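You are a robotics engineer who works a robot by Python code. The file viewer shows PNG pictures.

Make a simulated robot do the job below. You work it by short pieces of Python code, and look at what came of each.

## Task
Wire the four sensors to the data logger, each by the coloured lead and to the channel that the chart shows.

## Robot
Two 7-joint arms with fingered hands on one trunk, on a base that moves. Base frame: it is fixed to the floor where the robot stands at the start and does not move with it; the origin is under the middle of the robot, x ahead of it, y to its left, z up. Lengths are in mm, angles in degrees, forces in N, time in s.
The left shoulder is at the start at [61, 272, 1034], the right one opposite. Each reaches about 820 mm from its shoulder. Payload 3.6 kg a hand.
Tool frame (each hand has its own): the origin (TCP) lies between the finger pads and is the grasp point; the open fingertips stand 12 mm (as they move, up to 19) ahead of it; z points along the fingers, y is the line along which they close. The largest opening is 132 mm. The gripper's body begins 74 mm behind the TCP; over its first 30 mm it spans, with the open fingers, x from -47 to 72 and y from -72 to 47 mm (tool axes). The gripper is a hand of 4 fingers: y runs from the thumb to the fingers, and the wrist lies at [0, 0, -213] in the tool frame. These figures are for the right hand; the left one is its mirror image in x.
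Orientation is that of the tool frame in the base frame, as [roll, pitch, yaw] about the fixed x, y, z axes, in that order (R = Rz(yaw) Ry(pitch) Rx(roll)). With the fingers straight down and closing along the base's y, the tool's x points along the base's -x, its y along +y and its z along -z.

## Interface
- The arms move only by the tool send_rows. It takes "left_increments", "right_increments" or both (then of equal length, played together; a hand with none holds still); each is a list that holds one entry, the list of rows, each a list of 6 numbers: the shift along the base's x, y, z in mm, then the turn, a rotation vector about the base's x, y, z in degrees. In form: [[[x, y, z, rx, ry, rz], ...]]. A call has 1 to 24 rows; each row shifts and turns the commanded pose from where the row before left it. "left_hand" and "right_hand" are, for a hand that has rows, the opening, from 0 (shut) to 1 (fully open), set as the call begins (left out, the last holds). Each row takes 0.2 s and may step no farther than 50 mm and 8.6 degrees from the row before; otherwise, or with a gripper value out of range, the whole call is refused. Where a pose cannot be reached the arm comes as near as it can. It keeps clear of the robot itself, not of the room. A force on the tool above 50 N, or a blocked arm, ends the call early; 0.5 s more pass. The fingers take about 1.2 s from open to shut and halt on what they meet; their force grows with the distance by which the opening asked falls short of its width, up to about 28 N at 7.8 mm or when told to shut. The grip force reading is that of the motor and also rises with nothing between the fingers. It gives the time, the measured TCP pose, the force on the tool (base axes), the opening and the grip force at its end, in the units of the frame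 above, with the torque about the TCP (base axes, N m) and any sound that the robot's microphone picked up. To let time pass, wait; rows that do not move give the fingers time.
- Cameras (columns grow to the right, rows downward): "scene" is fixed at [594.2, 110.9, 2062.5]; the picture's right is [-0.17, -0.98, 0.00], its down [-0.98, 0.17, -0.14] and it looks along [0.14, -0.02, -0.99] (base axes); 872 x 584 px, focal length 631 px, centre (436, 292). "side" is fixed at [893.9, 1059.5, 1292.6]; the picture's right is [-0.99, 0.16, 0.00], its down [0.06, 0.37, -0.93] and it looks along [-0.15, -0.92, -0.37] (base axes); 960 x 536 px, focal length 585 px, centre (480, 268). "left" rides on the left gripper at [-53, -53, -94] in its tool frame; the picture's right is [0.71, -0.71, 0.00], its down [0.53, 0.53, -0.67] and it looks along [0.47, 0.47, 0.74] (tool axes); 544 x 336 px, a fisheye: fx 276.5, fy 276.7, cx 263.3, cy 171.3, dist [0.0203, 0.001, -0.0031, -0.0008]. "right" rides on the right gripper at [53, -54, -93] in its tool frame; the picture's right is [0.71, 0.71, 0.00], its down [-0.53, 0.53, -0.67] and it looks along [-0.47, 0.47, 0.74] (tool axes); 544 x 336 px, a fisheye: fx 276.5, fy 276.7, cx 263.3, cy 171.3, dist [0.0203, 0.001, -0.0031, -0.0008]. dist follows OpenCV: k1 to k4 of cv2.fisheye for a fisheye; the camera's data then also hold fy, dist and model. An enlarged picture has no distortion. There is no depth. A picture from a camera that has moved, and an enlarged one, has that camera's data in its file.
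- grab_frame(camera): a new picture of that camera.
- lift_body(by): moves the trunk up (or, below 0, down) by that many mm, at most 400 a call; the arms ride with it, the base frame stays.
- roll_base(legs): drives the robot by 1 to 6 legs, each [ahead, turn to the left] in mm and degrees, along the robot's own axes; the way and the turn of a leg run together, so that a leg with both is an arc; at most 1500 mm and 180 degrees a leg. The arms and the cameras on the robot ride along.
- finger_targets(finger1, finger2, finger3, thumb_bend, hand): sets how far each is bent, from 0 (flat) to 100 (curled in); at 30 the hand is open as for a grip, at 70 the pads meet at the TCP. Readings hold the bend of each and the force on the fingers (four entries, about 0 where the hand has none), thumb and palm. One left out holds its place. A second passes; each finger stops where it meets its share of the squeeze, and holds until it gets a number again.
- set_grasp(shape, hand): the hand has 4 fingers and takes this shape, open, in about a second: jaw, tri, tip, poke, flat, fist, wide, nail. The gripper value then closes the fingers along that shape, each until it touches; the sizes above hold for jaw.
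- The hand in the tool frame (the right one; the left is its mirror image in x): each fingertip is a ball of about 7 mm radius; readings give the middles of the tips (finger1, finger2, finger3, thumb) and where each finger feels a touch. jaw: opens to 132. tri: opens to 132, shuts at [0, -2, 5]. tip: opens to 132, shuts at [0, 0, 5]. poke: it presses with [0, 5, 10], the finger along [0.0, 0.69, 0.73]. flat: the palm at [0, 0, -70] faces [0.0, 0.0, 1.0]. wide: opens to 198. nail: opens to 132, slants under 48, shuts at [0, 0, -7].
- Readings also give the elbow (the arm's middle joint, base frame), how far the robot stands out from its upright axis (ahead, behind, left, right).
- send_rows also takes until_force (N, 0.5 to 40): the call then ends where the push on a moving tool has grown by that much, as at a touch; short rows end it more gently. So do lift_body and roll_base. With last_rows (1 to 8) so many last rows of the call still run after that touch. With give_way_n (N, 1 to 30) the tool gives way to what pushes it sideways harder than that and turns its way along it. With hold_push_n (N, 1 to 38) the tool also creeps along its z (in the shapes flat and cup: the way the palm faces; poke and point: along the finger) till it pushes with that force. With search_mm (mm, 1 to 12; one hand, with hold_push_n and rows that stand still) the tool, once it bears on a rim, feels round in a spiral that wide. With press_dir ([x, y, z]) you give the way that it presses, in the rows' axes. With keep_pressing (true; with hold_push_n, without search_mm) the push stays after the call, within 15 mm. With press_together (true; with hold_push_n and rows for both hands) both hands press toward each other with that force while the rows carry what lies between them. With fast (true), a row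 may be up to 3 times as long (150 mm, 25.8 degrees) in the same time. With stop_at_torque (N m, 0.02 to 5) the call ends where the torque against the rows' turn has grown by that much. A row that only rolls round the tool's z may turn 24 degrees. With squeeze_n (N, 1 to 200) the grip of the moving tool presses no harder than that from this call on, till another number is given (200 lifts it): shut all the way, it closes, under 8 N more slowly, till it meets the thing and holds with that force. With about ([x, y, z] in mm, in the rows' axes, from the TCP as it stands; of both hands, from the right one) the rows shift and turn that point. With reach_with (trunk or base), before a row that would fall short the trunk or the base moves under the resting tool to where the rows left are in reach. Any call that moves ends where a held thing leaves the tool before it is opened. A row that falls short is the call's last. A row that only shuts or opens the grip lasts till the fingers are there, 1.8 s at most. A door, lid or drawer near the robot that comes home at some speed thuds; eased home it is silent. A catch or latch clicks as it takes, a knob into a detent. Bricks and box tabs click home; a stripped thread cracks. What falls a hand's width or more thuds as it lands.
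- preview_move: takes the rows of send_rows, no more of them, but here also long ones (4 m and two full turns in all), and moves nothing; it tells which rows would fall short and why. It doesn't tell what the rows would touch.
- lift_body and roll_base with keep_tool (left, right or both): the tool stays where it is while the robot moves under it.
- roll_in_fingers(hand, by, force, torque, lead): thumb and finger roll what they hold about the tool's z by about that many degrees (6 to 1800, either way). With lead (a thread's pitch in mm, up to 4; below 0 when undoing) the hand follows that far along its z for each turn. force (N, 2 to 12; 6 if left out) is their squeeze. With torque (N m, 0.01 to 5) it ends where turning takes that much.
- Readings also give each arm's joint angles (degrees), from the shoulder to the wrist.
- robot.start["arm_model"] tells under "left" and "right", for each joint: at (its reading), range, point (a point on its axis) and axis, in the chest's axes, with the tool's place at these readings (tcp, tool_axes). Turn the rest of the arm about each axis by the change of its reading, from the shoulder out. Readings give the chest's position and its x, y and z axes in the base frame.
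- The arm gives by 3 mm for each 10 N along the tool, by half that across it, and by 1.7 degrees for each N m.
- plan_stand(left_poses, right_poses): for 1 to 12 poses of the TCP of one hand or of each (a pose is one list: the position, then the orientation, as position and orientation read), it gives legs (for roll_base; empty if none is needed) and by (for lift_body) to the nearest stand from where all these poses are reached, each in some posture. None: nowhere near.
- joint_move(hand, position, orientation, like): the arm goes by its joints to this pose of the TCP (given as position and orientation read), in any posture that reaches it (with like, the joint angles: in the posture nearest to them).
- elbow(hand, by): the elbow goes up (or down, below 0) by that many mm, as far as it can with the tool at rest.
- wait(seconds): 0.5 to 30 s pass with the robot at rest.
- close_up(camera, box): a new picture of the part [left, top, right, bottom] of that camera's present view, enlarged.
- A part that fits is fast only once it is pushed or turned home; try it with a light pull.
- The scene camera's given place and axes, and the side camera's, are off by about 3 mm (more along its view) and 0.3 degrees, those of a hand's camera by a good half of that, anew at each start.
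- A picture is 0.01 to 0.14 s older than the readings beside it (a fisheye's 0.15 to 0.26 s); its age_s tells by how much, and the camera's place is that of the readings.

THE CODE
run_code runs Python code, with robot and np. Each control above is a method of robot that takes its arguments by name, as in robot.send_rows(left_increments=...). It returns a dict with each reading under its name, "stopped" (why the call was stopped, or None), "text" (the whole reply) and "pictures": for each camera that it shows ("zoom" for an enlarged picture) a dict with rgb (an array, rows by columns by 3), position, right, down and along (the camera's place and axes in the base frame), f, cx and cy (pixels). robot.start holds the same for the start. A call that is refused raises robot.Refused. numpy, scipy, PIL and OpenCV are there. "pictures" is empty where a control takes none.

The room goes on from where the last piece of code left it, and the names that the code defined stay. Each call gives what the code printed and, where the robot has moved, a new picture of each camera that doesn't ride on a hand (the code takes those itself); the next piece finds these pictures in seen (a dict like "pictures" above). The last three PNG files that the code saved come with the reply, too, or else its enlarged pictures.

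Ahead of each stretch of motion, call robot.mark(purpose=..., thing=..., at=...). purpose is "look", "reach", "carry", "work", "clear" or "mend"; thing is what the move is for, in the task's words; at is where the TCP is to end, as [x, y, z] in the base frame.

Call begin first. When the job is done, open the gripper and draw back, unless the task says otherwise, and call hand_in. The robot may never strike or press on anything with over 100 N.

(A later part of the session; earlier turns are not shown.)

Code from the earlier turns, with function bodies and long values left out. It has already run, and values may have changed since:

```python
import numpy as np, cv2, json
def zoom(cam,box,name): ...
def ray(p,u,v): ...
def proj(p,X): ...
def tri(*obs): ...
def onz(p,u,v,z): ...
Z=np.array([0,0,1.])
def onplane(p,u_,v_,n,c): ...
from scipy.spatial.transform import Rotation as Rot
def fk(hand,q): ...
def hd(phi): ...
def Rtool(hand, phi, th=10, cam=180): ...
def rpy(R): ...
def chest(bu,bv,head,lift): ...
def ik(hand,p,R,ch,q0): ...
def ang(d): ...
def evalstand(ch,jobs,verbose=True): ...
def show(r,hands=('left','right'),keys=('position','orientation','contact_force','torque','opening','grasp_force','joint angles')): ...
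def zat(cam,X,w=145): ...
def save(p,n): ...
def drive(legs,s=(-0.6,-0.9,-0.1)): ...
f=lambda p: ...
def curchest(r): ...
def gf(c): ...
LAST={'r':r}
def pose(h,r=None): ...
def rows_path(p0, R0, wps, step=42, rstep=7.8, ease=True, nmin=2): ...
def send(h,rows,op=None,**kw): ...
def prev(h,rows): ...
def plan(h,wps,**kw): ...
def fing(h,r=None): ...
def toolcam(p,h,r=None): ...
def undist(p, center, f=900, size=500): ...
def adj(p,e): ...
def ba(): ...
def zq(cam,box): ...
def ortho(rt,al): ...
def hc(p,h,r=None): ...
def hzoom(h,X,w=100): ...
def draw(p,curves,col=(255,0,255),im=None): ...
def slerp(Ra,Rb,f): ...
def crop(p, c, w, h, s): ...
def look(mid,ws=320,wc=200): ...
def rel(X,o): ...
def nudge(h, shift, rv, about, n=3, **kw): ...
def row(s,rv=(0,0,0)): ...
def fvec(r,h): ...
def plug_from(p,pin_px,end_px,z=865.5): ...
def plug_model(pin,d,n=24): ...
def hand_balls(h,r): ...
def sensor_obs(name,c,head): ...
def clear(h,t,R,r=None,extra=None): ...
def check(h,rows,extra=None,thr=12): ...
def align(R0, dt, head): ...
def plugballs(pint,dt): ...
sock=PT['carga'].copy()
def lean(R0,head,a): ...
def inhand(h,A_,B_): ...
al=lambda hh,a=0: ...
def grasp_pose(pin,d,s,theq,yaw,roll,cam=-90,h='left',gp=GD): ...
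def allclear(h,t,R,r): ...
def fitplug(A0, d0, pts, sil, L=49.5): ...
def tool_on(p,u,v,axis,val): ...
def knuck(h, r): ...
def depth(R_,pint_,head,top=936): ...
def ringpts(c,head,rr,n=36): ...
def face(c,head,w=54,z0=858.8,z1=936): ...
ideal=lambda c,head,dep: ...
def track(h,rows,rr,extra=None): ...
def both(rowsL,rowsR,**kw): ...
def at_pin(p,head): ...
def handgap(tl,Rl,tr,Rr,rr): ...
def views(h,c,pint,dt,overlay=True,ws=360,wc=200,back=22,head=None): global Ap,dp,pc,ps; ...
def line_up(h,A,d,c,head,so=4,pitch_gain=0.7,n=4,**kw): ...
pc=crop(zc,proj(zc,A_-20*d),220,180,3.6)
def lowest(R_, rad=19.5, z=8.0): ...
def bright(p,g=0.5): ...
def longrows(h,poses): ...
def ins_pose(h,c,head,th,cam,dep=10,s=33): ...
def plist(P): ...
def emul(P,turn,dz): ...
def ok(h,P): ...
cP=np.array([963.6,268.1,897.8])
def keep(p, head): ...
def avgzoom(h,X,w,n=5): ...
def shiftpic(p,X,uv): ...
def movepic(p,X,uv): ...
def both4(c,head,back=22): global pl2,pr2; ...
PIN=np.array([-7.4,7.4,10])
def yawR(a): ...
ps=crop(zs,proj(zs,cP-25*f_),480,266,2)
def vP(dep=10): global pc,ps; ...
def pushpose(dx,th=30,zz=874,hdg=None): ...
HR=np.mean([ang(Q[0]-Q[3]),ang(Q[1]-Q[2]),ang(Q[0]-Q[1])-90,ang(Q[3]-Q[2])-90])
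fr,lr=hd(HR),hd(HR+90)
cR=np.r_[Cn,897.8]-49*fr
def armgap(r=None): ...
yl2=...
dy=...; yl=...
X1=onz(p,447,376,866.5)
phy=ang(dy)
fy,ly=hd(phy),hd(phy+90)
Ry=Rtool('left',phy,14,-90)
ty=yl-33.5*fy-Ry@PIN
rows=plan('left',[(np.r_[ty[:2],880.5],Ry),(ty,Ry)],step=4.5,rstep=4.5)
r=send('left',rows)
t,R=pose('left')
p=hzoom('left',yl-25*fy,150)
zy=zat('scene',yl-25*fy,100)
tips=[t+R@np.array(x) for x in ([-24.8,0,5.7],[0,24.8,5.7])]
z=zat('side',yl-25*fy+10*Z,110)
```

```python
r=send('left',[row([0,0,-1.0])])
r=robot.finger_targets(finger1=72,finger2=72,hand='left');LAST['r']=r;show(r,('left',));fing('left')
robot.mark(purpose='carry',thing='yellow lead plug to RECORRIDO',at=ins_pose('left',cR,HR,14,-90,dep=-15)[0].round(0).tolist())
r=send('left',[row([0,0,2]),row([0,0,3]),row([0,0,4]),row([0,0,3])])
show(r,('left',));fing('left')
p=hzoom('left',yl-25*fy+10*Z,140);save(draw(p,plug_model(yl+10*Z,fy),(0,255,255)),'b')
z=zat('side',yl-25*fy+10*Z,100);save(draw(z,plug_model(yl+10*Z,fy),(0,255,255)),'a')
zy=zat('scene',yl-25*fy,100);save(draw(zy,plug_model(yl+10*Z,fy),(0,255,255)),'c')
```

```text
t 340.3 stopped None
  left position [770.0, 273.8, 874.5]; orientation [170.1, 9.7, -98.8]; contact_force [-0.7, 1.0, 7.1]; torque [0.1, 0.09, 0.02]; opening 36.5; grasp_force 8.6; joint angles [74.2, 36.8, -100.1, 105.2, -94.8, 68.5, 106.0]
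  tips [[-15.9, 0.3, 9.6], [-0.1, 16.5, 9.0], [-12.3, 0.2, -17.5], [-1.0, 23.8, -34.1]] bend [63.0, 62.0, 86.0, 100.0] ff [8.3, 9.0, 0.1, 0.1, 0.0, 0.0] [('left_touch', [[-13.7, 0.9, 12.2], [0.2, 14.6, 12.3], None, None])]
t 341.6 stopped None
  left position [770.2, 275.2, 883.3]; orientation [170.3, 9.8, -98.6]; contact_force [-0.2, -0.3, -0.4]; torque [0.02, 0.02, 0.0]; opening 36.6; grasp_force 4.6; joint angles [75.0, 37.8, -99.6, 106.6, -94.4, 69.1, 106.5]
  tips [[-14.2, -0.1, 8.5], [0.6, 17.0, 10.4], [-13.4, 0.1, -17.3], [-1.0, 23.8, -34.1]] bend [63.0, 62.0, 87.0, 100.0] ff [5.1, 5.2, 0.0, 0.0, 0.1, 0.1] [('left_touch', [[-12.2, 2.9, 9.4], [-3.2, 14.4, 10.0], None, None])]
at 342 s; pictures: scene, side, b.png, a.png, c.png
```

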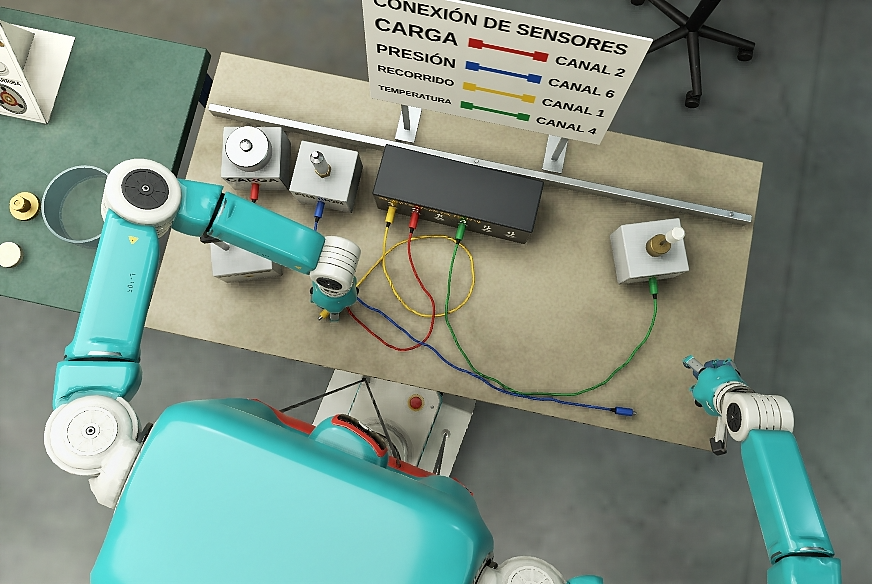

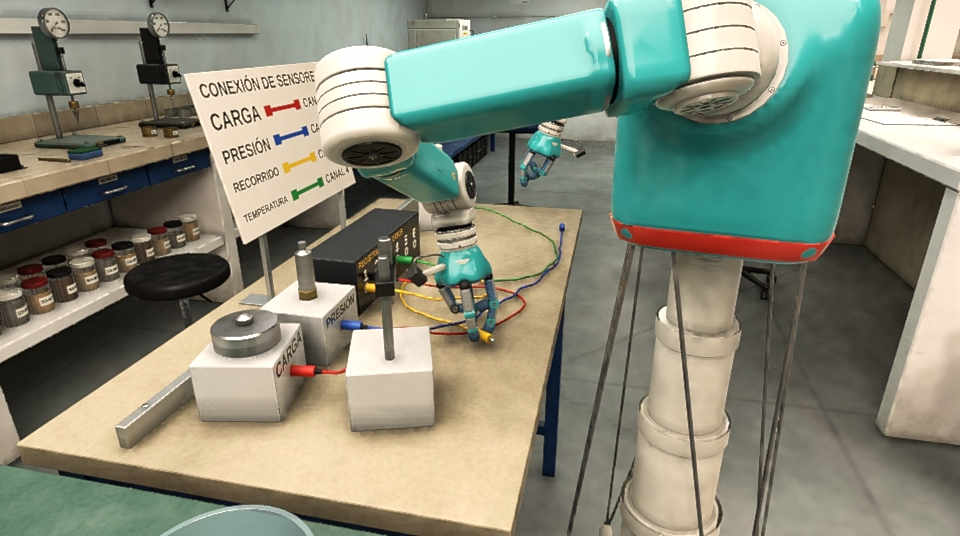

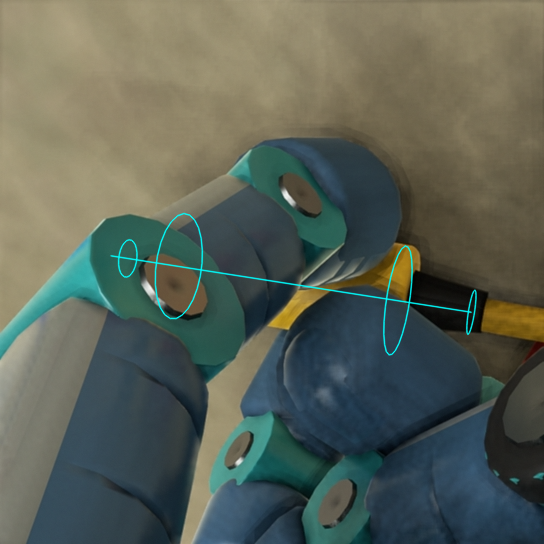

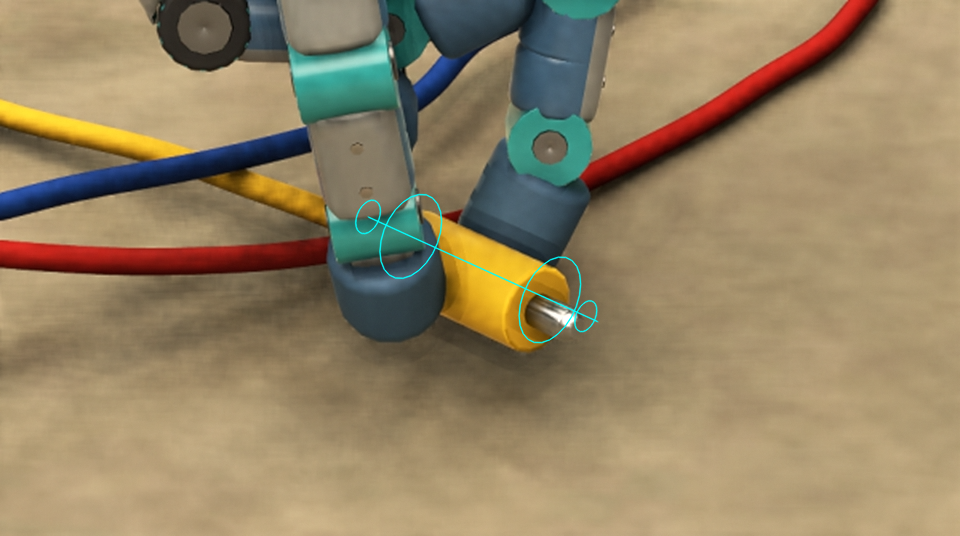

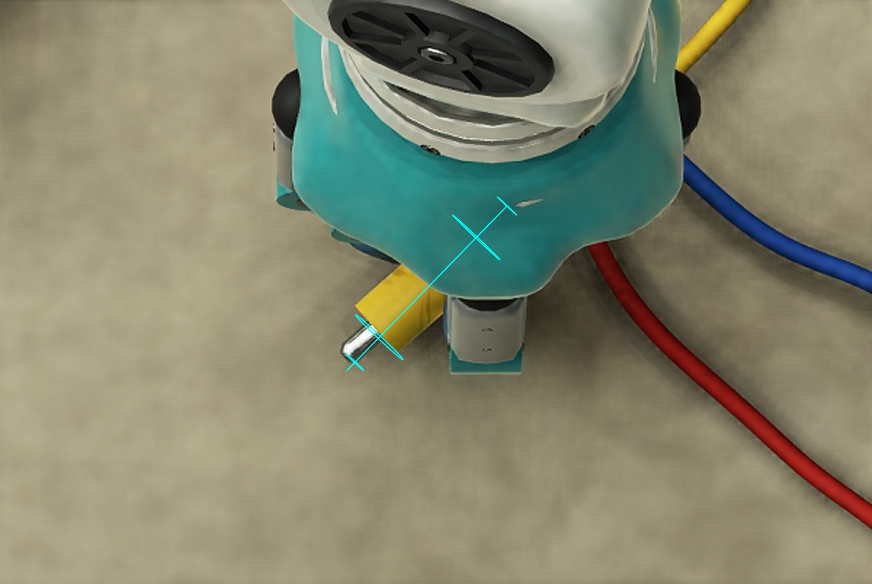

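```python
A,d=fitplug(yl+10*Z,hd(phy-5),[(zy,342,358,0),(zy,374,327,10),(z,577,325,0),(z,540,309,10),(p,484,313,49.5)],[(zy,402,265,7),(zy,357,305,7),(zy,395,349,7),(zy,440,313,7),(z,447,316,7),(z,515,348,7),(z,440,216,7),(z,550,268,7)])
pint,dt=inhand('left',A,A-49.5*d);print(pint.round(1),dt.round(2),'tool yaw of plug',np.degrees(np.arctan2(dt[1],dt[0])).round(1))
t,R=pose('left')
def pinch_at(xy,z,head):
    R_=Rot.from_euler('z',head-ang(R@dt),degrees=True).as_matrix()@R;return (np.r_[xy,z]-R_@(pint-31*dt),R_)
S1=[pinch_at([745,320],878,117),pinch_at([728,375],878,106),pinch_at([722,425],878,96)]
S2=[pinch_at([736,440],878,65),pinch_at([762,440],880,32),pinch_at([786,428],890,8),at_pin(cR-18*fr,HR)]
rows=plan('left',S1,step=16,rstep=4);tx=prev('left',rows);print(len(rows),tx[:100]);track('left',rows,LAST['r'])
print(ok('left',S1+S2+[at_pin(cR+25*fr,HR)]))
```

```text
pin [745.5 311.8 875.2] heading 120.9 pitch 3.5 res [ 0.3  0.3  0.1 -0.1 -0.4 -0.1 -0.2  0.3 -0.5  0.7 -0.2  0.1  0.2  0.5 -0.3 -0.2 -0.7 -0.8 -0.6  0.1 -0.1 -0.4 -0.5]
plug len 49.5 heading 120.9 pitch 3.5
[-30.7  27.2  18.4] [-0.77  0.61  0.18] tool yaw of plug 141.4
10 every row is in reach
left fingertips at the last pose, as now bent (base frame): [[734.0, 425.0, 88
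OK
at 342 s; pictures: scene, side
```

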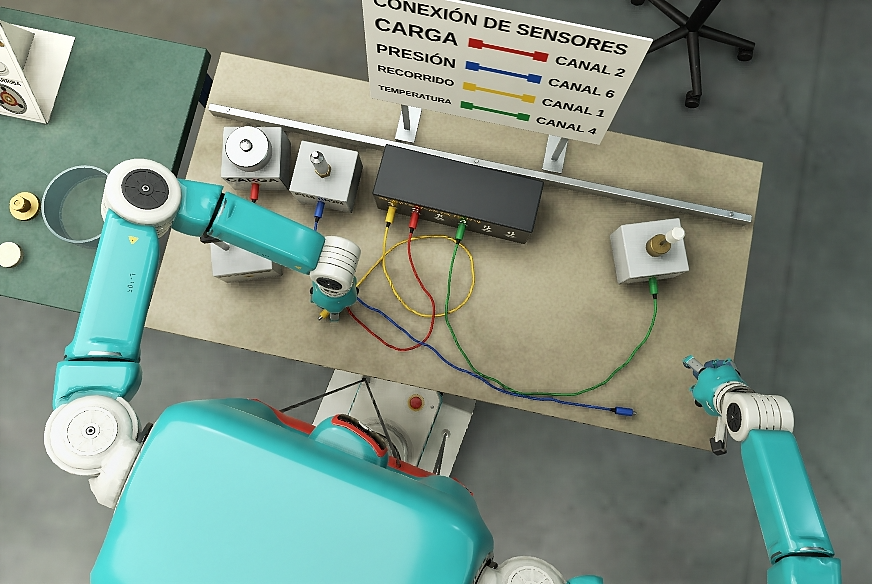

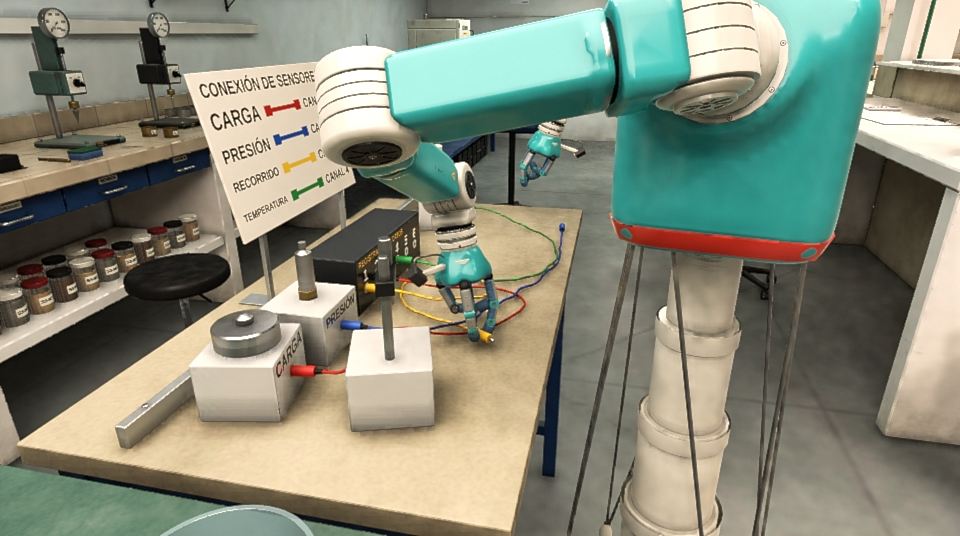

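```python
r=send('left',rows);show(r,('left',));fing('left');print(armgap())
t,R=pose('left');Ap=t+R@pint;dp=R@dt
p=hzoom('left',Ap-25*dp,140);save(draw(p,plug_model(Ap,dp),(0,255,255)),'b')
z=zat('side',Ap-25*dp,110);save(draw(z,plug_model(Ap,dp),(0,255,255)),'a')
save(zq('scene',[280,190,520,350]),'c')
```

```text
t 344.1 stopped None
  left position [725.8, 410.0, 888.4]; orientation [169.9, 9.8, -123.8]; contact_force [0.1, -0.6, -0.7]; torque [-0.02, 0.0, -0.04]; opening 36.5; grasp_force 5.1; joint angles [74.1, 50.5, -112.2, 134.4, -114.5, 69.3, 101.8]
  tips [[-14.2, -0.1, 8.5], [0.6, 17.0, 10.4], [-11.5, 0.7, -17.5], [-1.0, 23.8, -34.1]] bend [63.0, 62.0, 86.0, 100.0] ff [5.0, 5.3, 0.1, 0.0, 0.1, 0.1] [('left_touch', [[-12.2, 2.4, 9.5], [-2.9, 14.0, 9.7], None, None])]
[(np.float64(0.54), np.float64(125.0), array([-80.,  -3.,  96.])), (np.float64(0.63), np.float64(125.0), array([-94.,  27.,  77.]))]
at 344 s; pictures: scene, side, b.png, a.png, c.png
```

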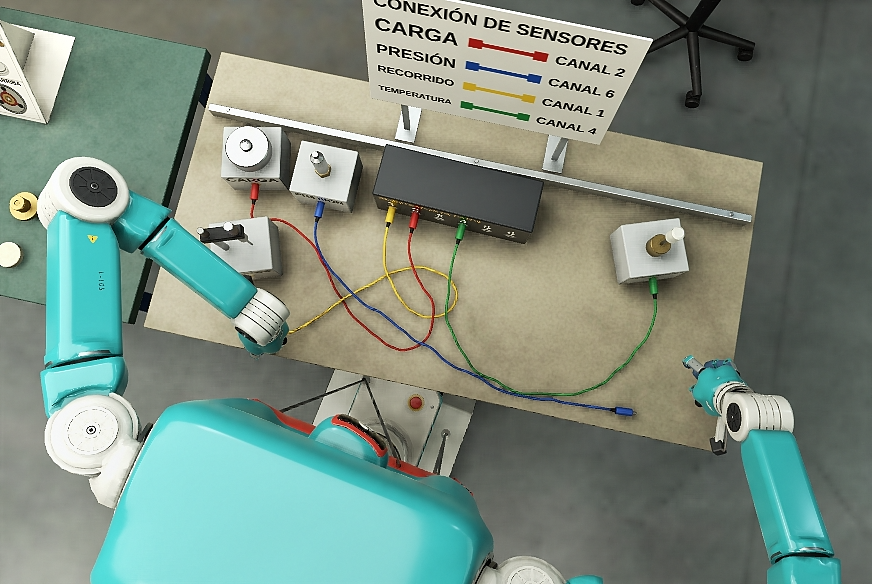

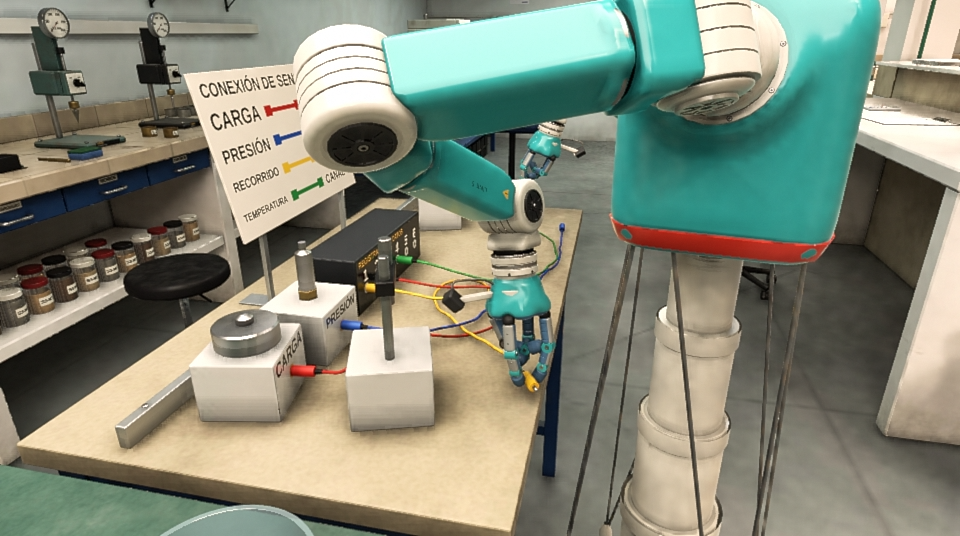

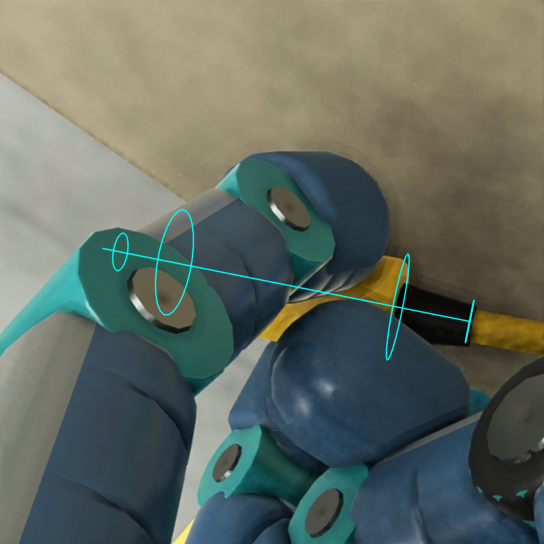

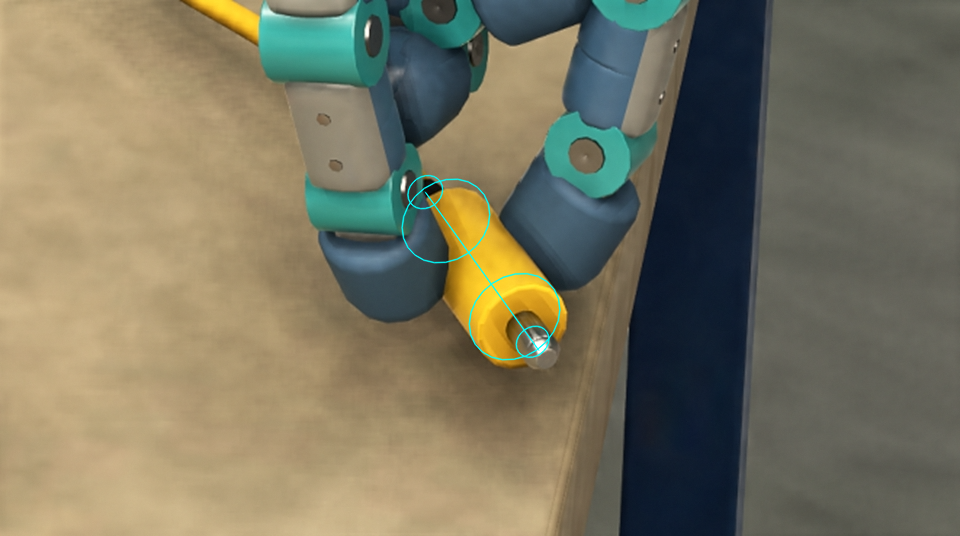

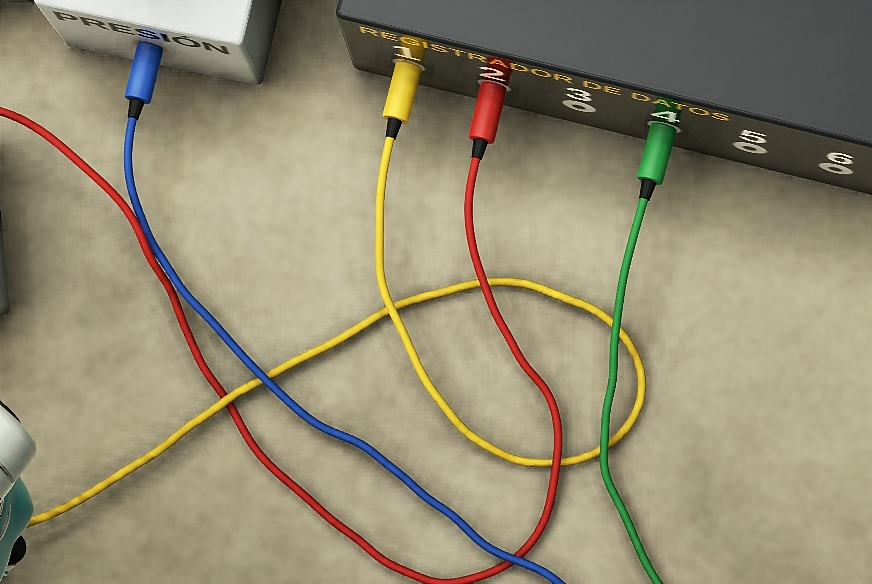

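```python
zc=zat('scene',cR+20*fr,100);save(draw(zc,[ringpts(cR,HR,9)],(0,255,255)),'c')
t,R=pose('left')
S2=[pinch_at([736,442],878,65),pinch_at([762,442],880,32),pinch_at([786,430],890,9),at_pin(cR-19*fr,HR)]
rows=plan('left',S2,step=14,rstep=5.5);tx=prev('left',rows);print(len(rows),tx[:100]);track('left',rows,LAST['r'])
assert tx.startswith('every')
r=send('left',rows);show(r,('left',));fing('left');print(armgap())
f_,l_=fr,lr
views('left',cR,pint,dt,head=HR,ws=600)
p=hzoom('left',Ap-15*dp,150);save(draw(p,plug_model(Ap,dp)+[ringpts(cR,HR,9)],(0,255,255)),'b')
```

```text
18 every row is in reach
left fingertips at the last pose, as now bent (base frame): [[798.0, 414.0, 90
t 348.2 stopped None
  left position [784.4, 423.2, 908.0]; orientation [172.5, 6.6, 138.3]; contact_force [-0.1, -0.2, -1.0]; torque [-0.03, 0.0, 0.01]; opening 36.9; grasp_force 5.3; joint angles [83.5, 59.6, -126.9, 142.1, -139.9, 62.8, 14.2]
  tips [[-14.2, -0.1, 8.5], [0.6, 17.0, 10.4], [-11.5, 0.7, -17.5], [-1.0, 23.8, -34.1]] bend [63.0, 62.0, 86.0, 100.0] ff [5.1, 5.3, 0.0, 0.0, 0.0, 0.0] [('left_touch', [[-11.8, 2.9, 10.2], [-3.3, 13.8, 9.6], None, None])]
[(np.float64(0.77), np.float64(146.0), array([-113.,    7.,   92.])), (np.float64(0.85), np.float64(149.0), array([-123.,   42.,   72.]))]
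pred rel [-19.2   0.5  -0.8]
at 348 s; pictures: scene, side, c.png, a.png, b.png
```

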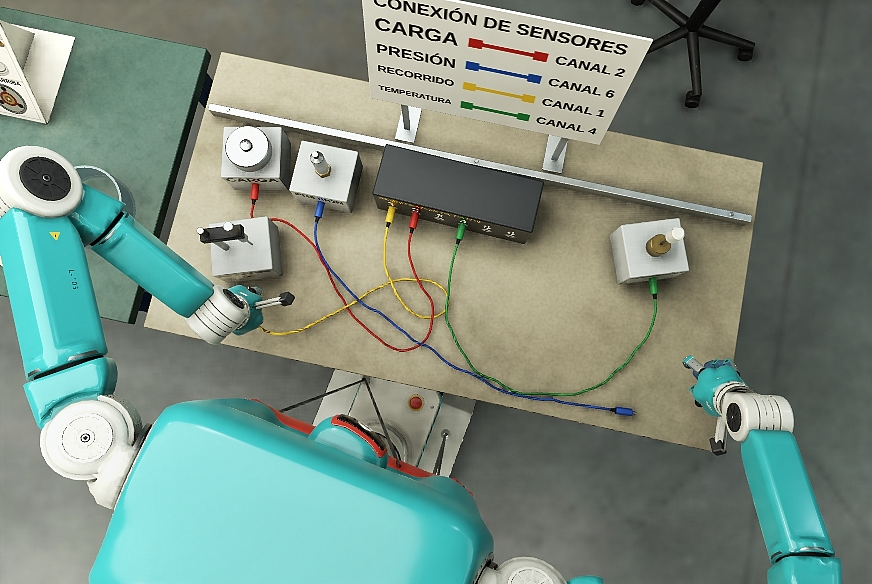

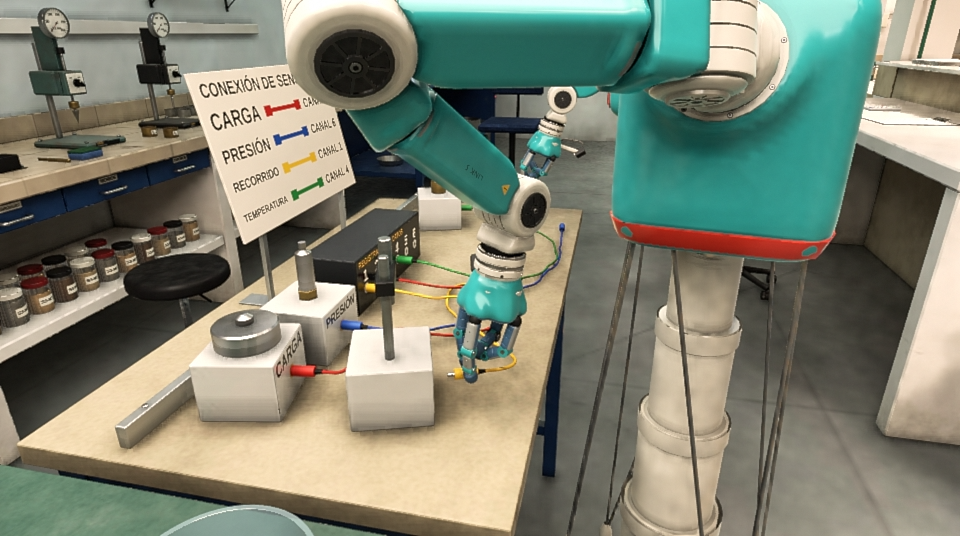

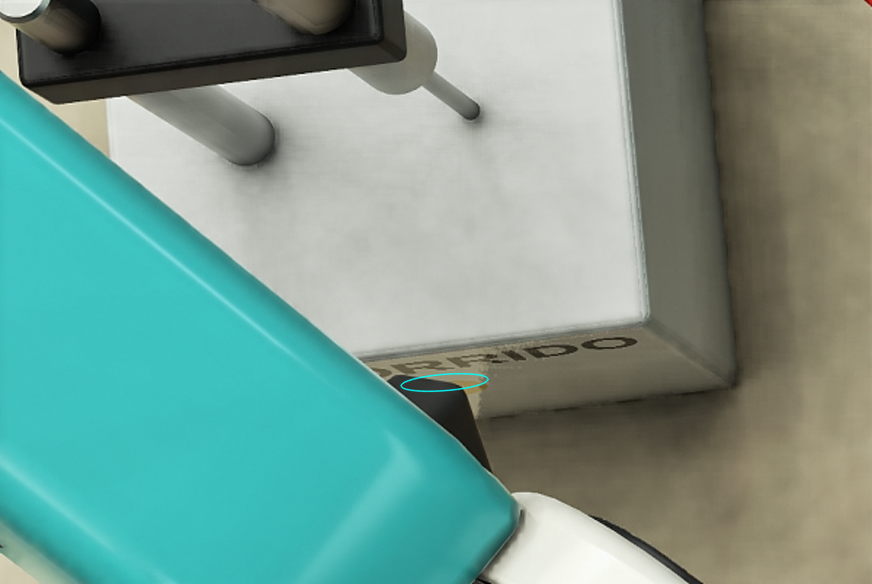

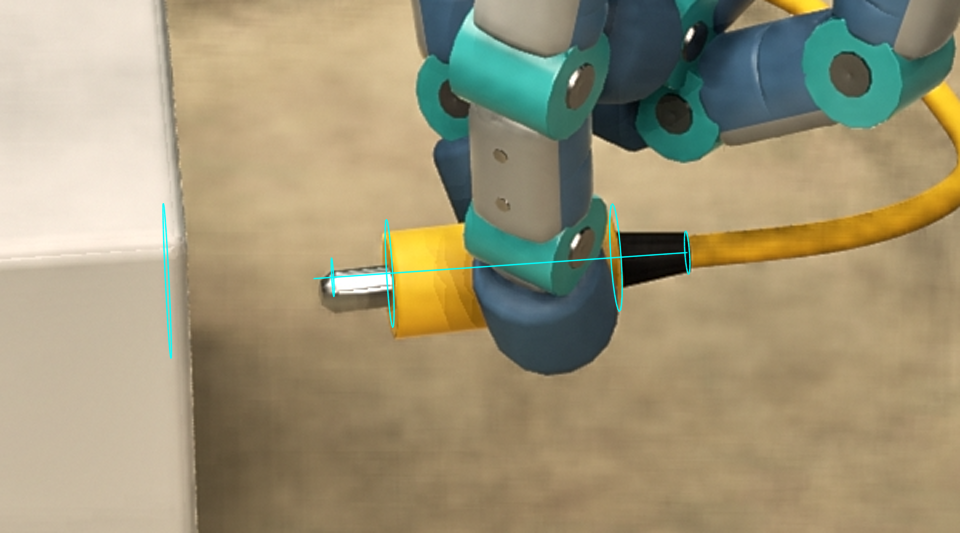

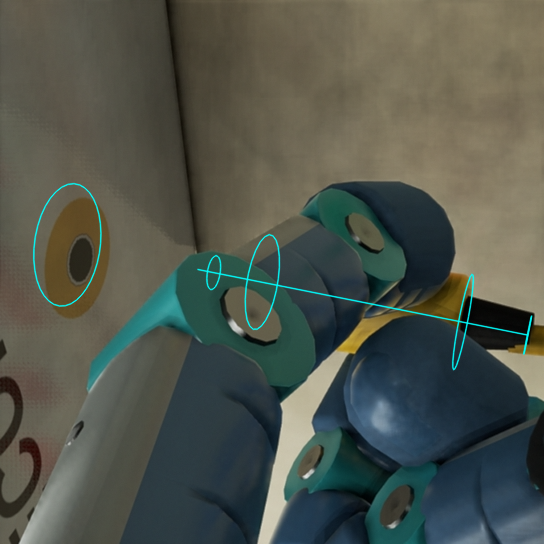

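```python
cR_old=cR.copy()
ringc=onz(zc,445,389.5,897.8);print('scene ring',ringc.round(1),rel(ringc,cR).round(1))
for q in (cP,sock): print('check', q)
Fc=[onz(zc,130,388,935.5),onz(zc,649,320,935.5)];print('front edge',rel(Fc[0],cR).round(1),rel(Fc[1],cR).round(1),ang(Fc[0]-Fc[1])-90)
o,w=ray(p,79,259);k=((ringc-o)@fr)/(w@fr);print('hand ray on the face',rel(o+k*w,ringc).round(1),'ray dir',rel(o+w,o).round(2))
plz=avgzoom('left',Ap-35*dp,70);save(draw(bright(plz,.8),plug_model(Ap,dp),(0,255,255)),'a')
zcs=zat('scene',cR-10*fr,70);save(draw(zcs,plug_model(Ap,dp)+[ringpts(ringc,HR,9)],(0,255,255)),'b')
pr_=avgzoom('left',ringc,70);save(draw(bright(pr_,.8),[ringpts(ringc,HR,9),ringpts(ringc,HR,3)],(0,255,255)),'c')
```

```text
scene ring [845.6 422.6 897.8] [-1.5  0.1  0. ]
check [963.6 268.1 897.8]
check [1020.43  386.24  897.8 ]
front edge [-0.3 54.7 37.7] [ -0.2 -53.8  37.7] -2.377149927466718
hand ray on the face [-0.   1.5  0.7] ray dir [ 0.47  0.55 -0.68]
at 348 s; pictures: a.png, b.png, c.png
```

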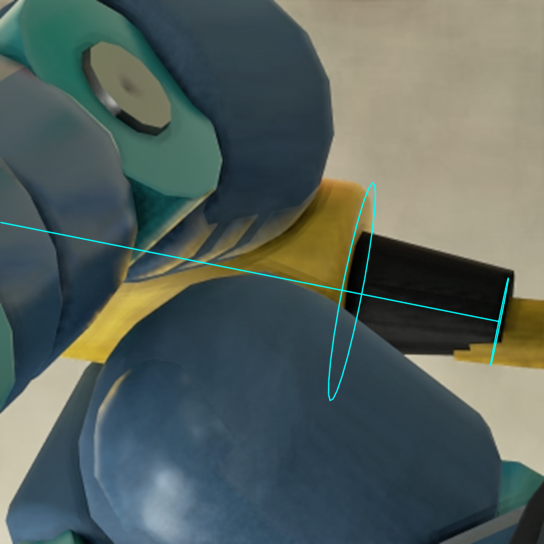

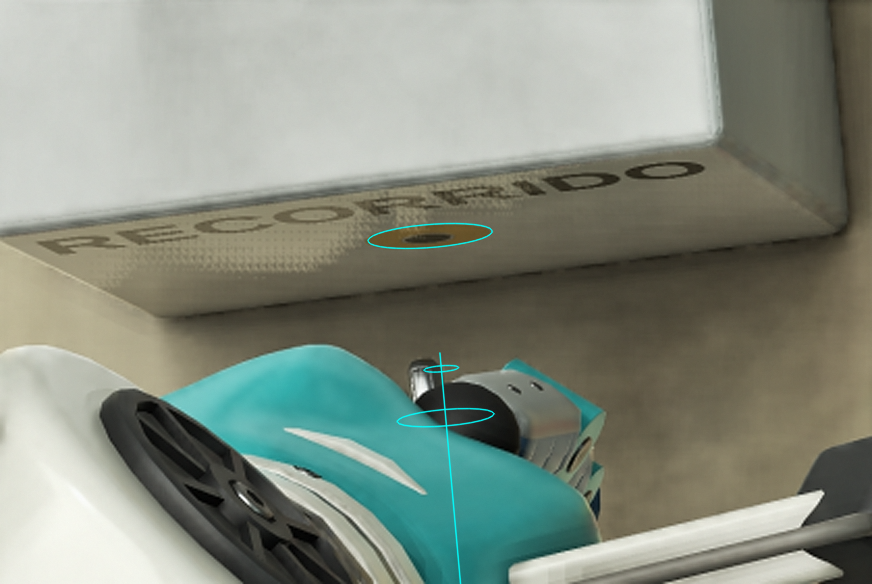

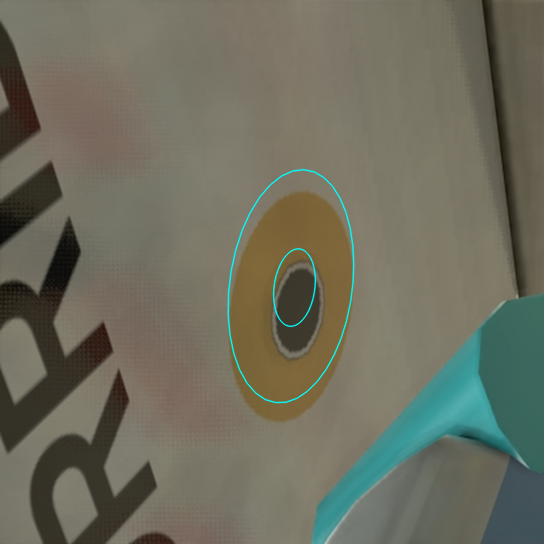

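```python
cR=ringc.copy()
sh_=movepic(pr_,cR,(292,307))['position']-pr_['position'];print(sh_.round(2));plz['position']=plz['position']+sh_
A,d=fitplug(Ap,dp,[(zcs,421,360,0),(ps,320,293,0),(ps,391,285,10),(ps,689,251,49.5),(plz,507,307,49.5),(plz,352,286,40)],[(ps,400,230,7),(ps,460,225,7),(ps,405,338,7),(ps,480,329,7),(zcs,410,385,2.5),(plz,66,357,7),(plz,100,363,7),(plz,330,180,7)])
print(rel(A,cR).round(1),rel(A-49.5*d,cR).round(1))
pint,dt=inhand('left',A,A-49.5*d);t,R=pose('left');K=knuck('left',LAST['r']);print(pint.round(1),dt.round(2),depth(align(R,dt,HR),pint,HR,936))
save(draw(ps,plug_model(A,d),(0,255,255)),'a');save(draw(bright(plz,.8),plug_model(A,d),(0,255,255)),'b');save(draw(zcs,plug_model(A,d),(0,255,255)),'c')
```

```text
[-0.04 -1.18 -0.95]
pin [827.6 426.5 896.2] heading 3.5 pitch 0.3 res [ 0.2 -0.4 -0.1  0.2  0.1 -0.1 -0.4  0.1 -0.1  0.3 -0.  -0.   0.1 -0.1 -0.1 -0.3  0.1  0.   0.1 -0.2 -0.1 -0.1  0.2 -0.6 -0.5 -0.4]
[-18.1   3.1  -1.6] [-67.4  -1.9  -1.9]
plug len 49.5 heading 3.5 pitch 0.3
[-28.5  29.   19.1] [-0.7   0.69  0.17] (np.float64(14.8), array([-38.,   8., -22.]))
at 348 s; pictures: a.png, b.png, c.png
```

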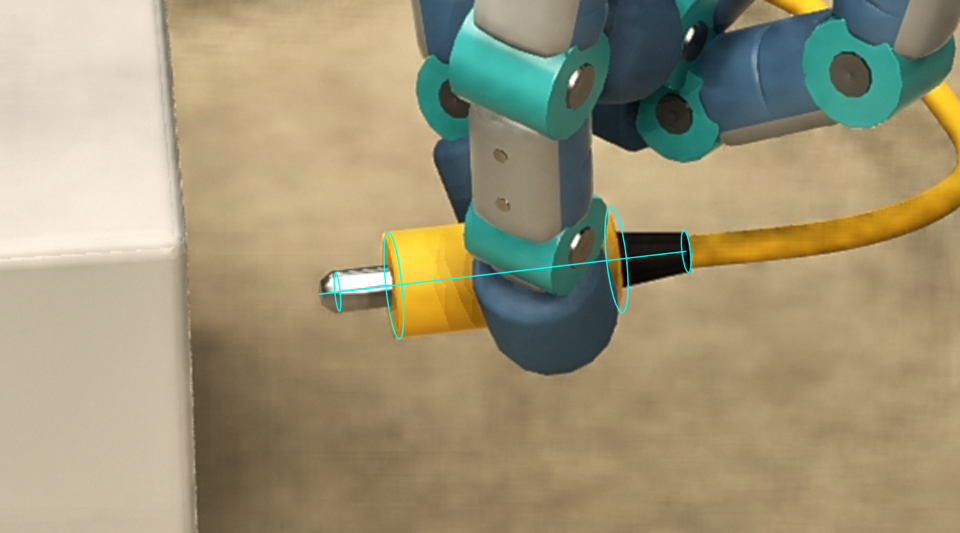

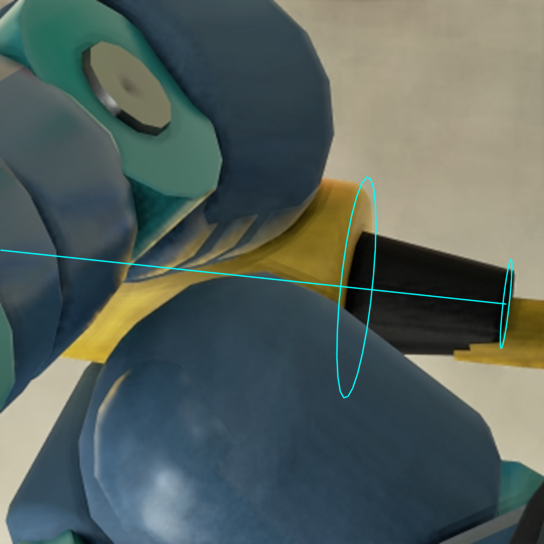

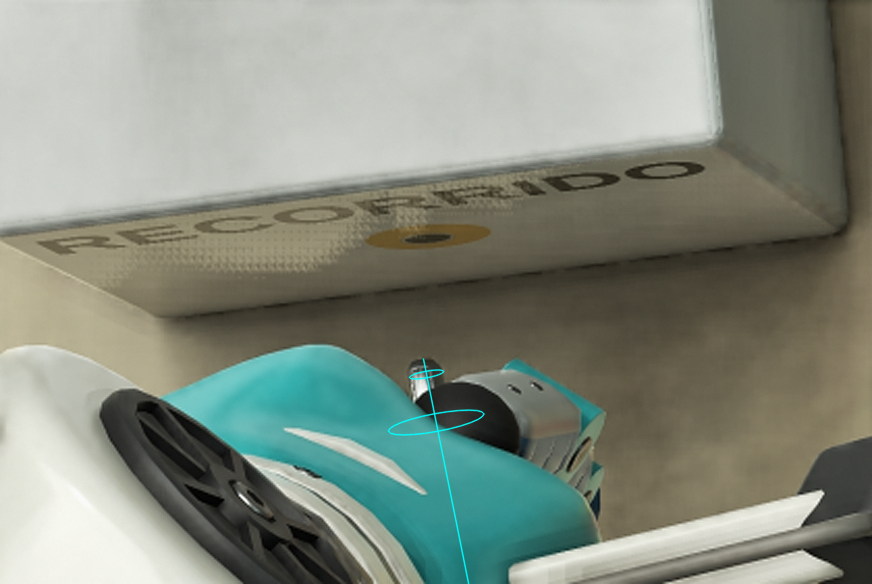

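```python
robot.mark(purpose='work',thing='yellow lead plug into RECORRIDO',at=at_pin(cR+10*fr,HR)[0].round(0).tolist())
print(ok('left',[at_pin(cR-3*fr,HR),at_pin(cR+24*fr,HR)]))
r=line_up('left',A,d,cR,HR,so=3.5)
show(r,('left',));fing('left')
def vR(dep):
    global ps,pc,plz
    zs=zat('side',cR-22*fr,130);ps=crop(zs,proj(zs,cR-22*fr),600,333,1.6);save(draw(ps,ideal(cR,HR,dep),(0,255,255)),'a')
    pc=zat('scene',cR-10*fr,70);save(draw(pc,ideal(cR,HR,dep),(0,255,255)),'b')
    t,R=pose('left');plz=hzoom('left',t+R@pint-35*(R@dt),70);save(draw(bright(plz,.8),ideal(cR,HR,dep),(0,255,255)),'c')
vR(-3.5)
```

```text
OK
t 349.4 stopped None
  left position [799.1, 424.3, 908.4]; orientation [172.5, 6.6, 132.3]; contact_force [0.2, -0.1, -0.9]; torque [-0.01, -0.02, 0.07]; opening 36.9; grasp_force 5.0; joint angles [83.1, 63.6, -125.0, 141.3, -138.6, 61.4, 3.3]
  tips [[-14.2, -0.1, 8.5], [0.6, 17.0, 10.4], [-11.5, 0.7, -17.5], [-1.0, 23.8, -34.1]] bend [63.0, 62.0, 86.0, 100.0] ff [5.1, 5.2, 0.0, 0.0, 0.1, 0.0] [('left_touch', [[-11.9, 3.7, 9.9], [-3.2, 12.6, 10.1], None, None])]
at 349 s; pictures: scene, side, a.png, b.png, c.png
```

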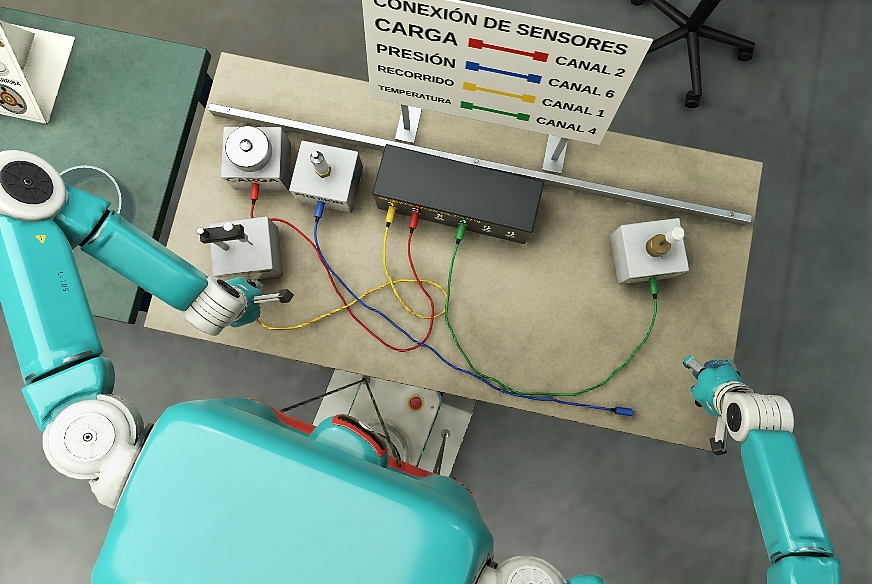

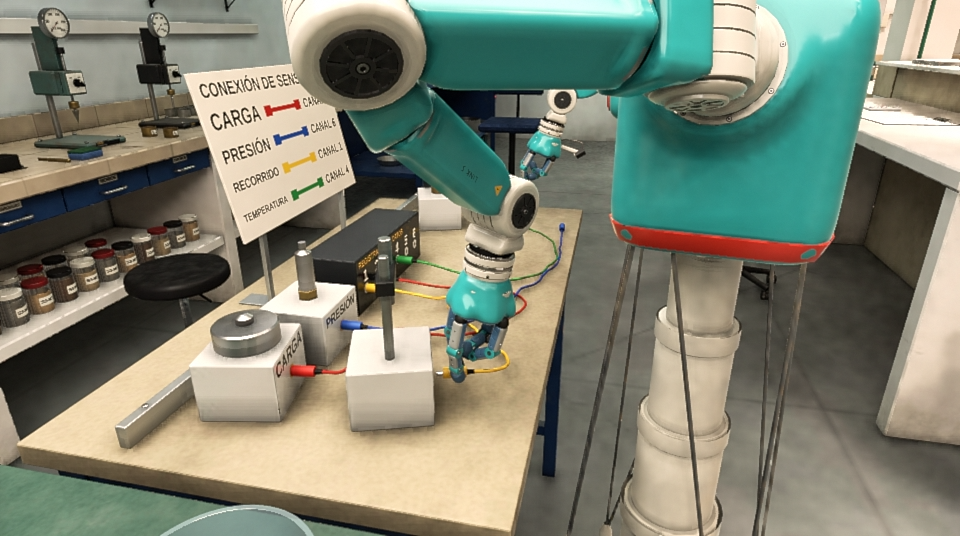

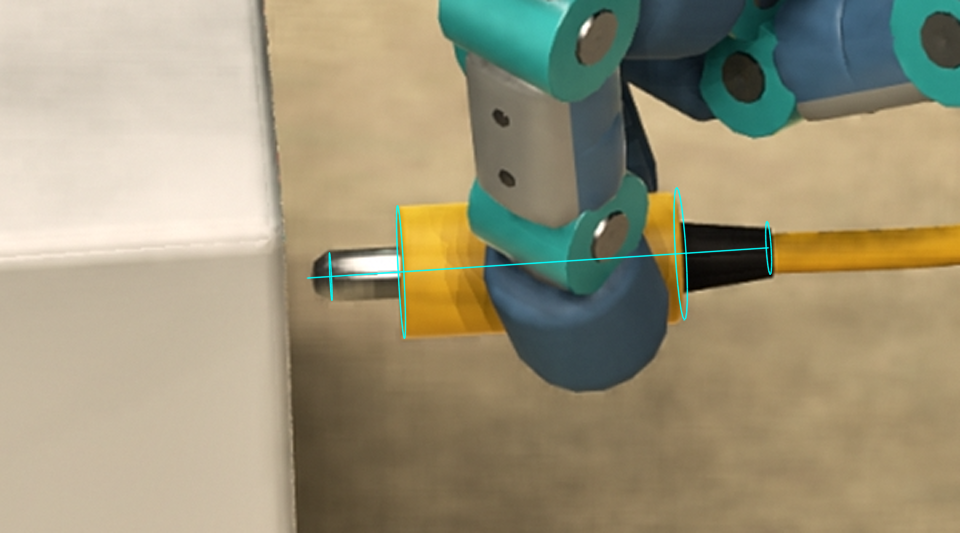

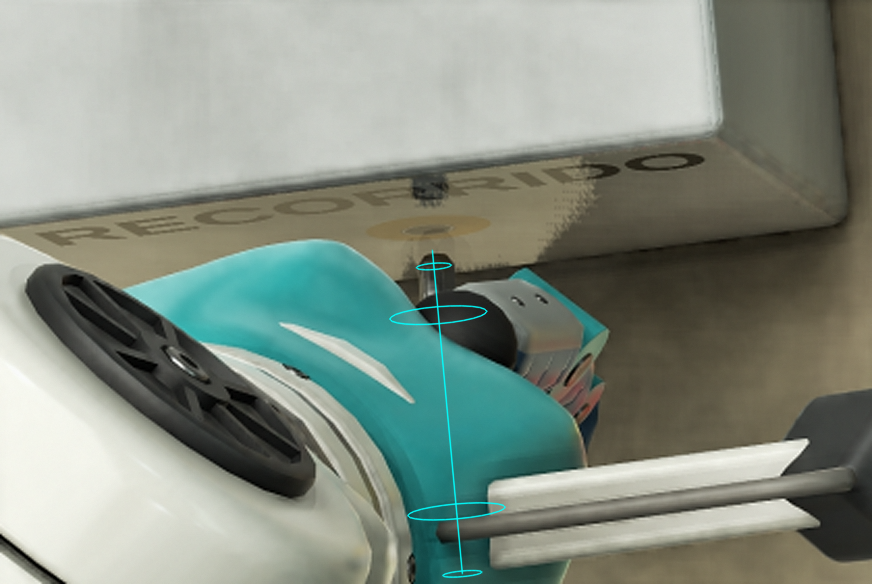

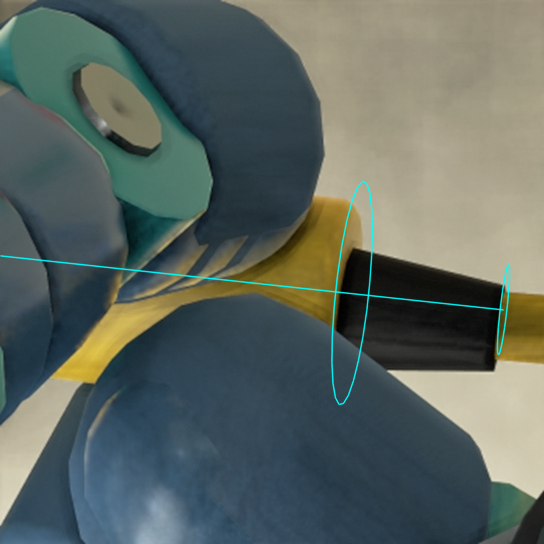

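```python
r=send('left',[row(1.5*fr+0.08*lr)]*4+[row(1.5*fr)]*9,until_force=7.5)
show(r,('left',));fing('left');print(fvec(r,'left').round(1))
t,R=pose('left');print('pred',rel(t+R@pint,cR).round(1))
vR(6)
```

```text
t 352.1 stopped stopped in row 11 (left hand): the force on the tool changed by as much as was asked; the commanded pose now lies on the row's line, as far along as the tool got
  left position [808.8, 425.3, 909.6]; orientation [172.9, 6.2, 132.5]; contact_force [-2.4, -0.6, 0.2]; torque [0.0, 0.03, 0.01]; opening 36.1; grasp_force 6.3; joint angles [84.0, 65.0, -125.2, 139.8, -136.5, 59.1, 0.4]
  tips [[-14.1, 0.2, 9.1], [0.6, 17.0, 10.4], [-11.5, 0.7, -17.5], [-1.0, 23.8, -34.1]] bend [63.0, 62.0, 86.0, 100.0] ff [6.6, 6.5, 0.0, 0.0, 0.1, 0.1] [('left_touch', [[-10.9, 2.4, 10.5], [-2.6, 13.4, 11.4], None, None])]
[-2.4 -0.7  0.2]
pred [ 6.3  1.9 -0.4]
at 352 s; pictures: scene, side, a.png, b.png, c.png
```

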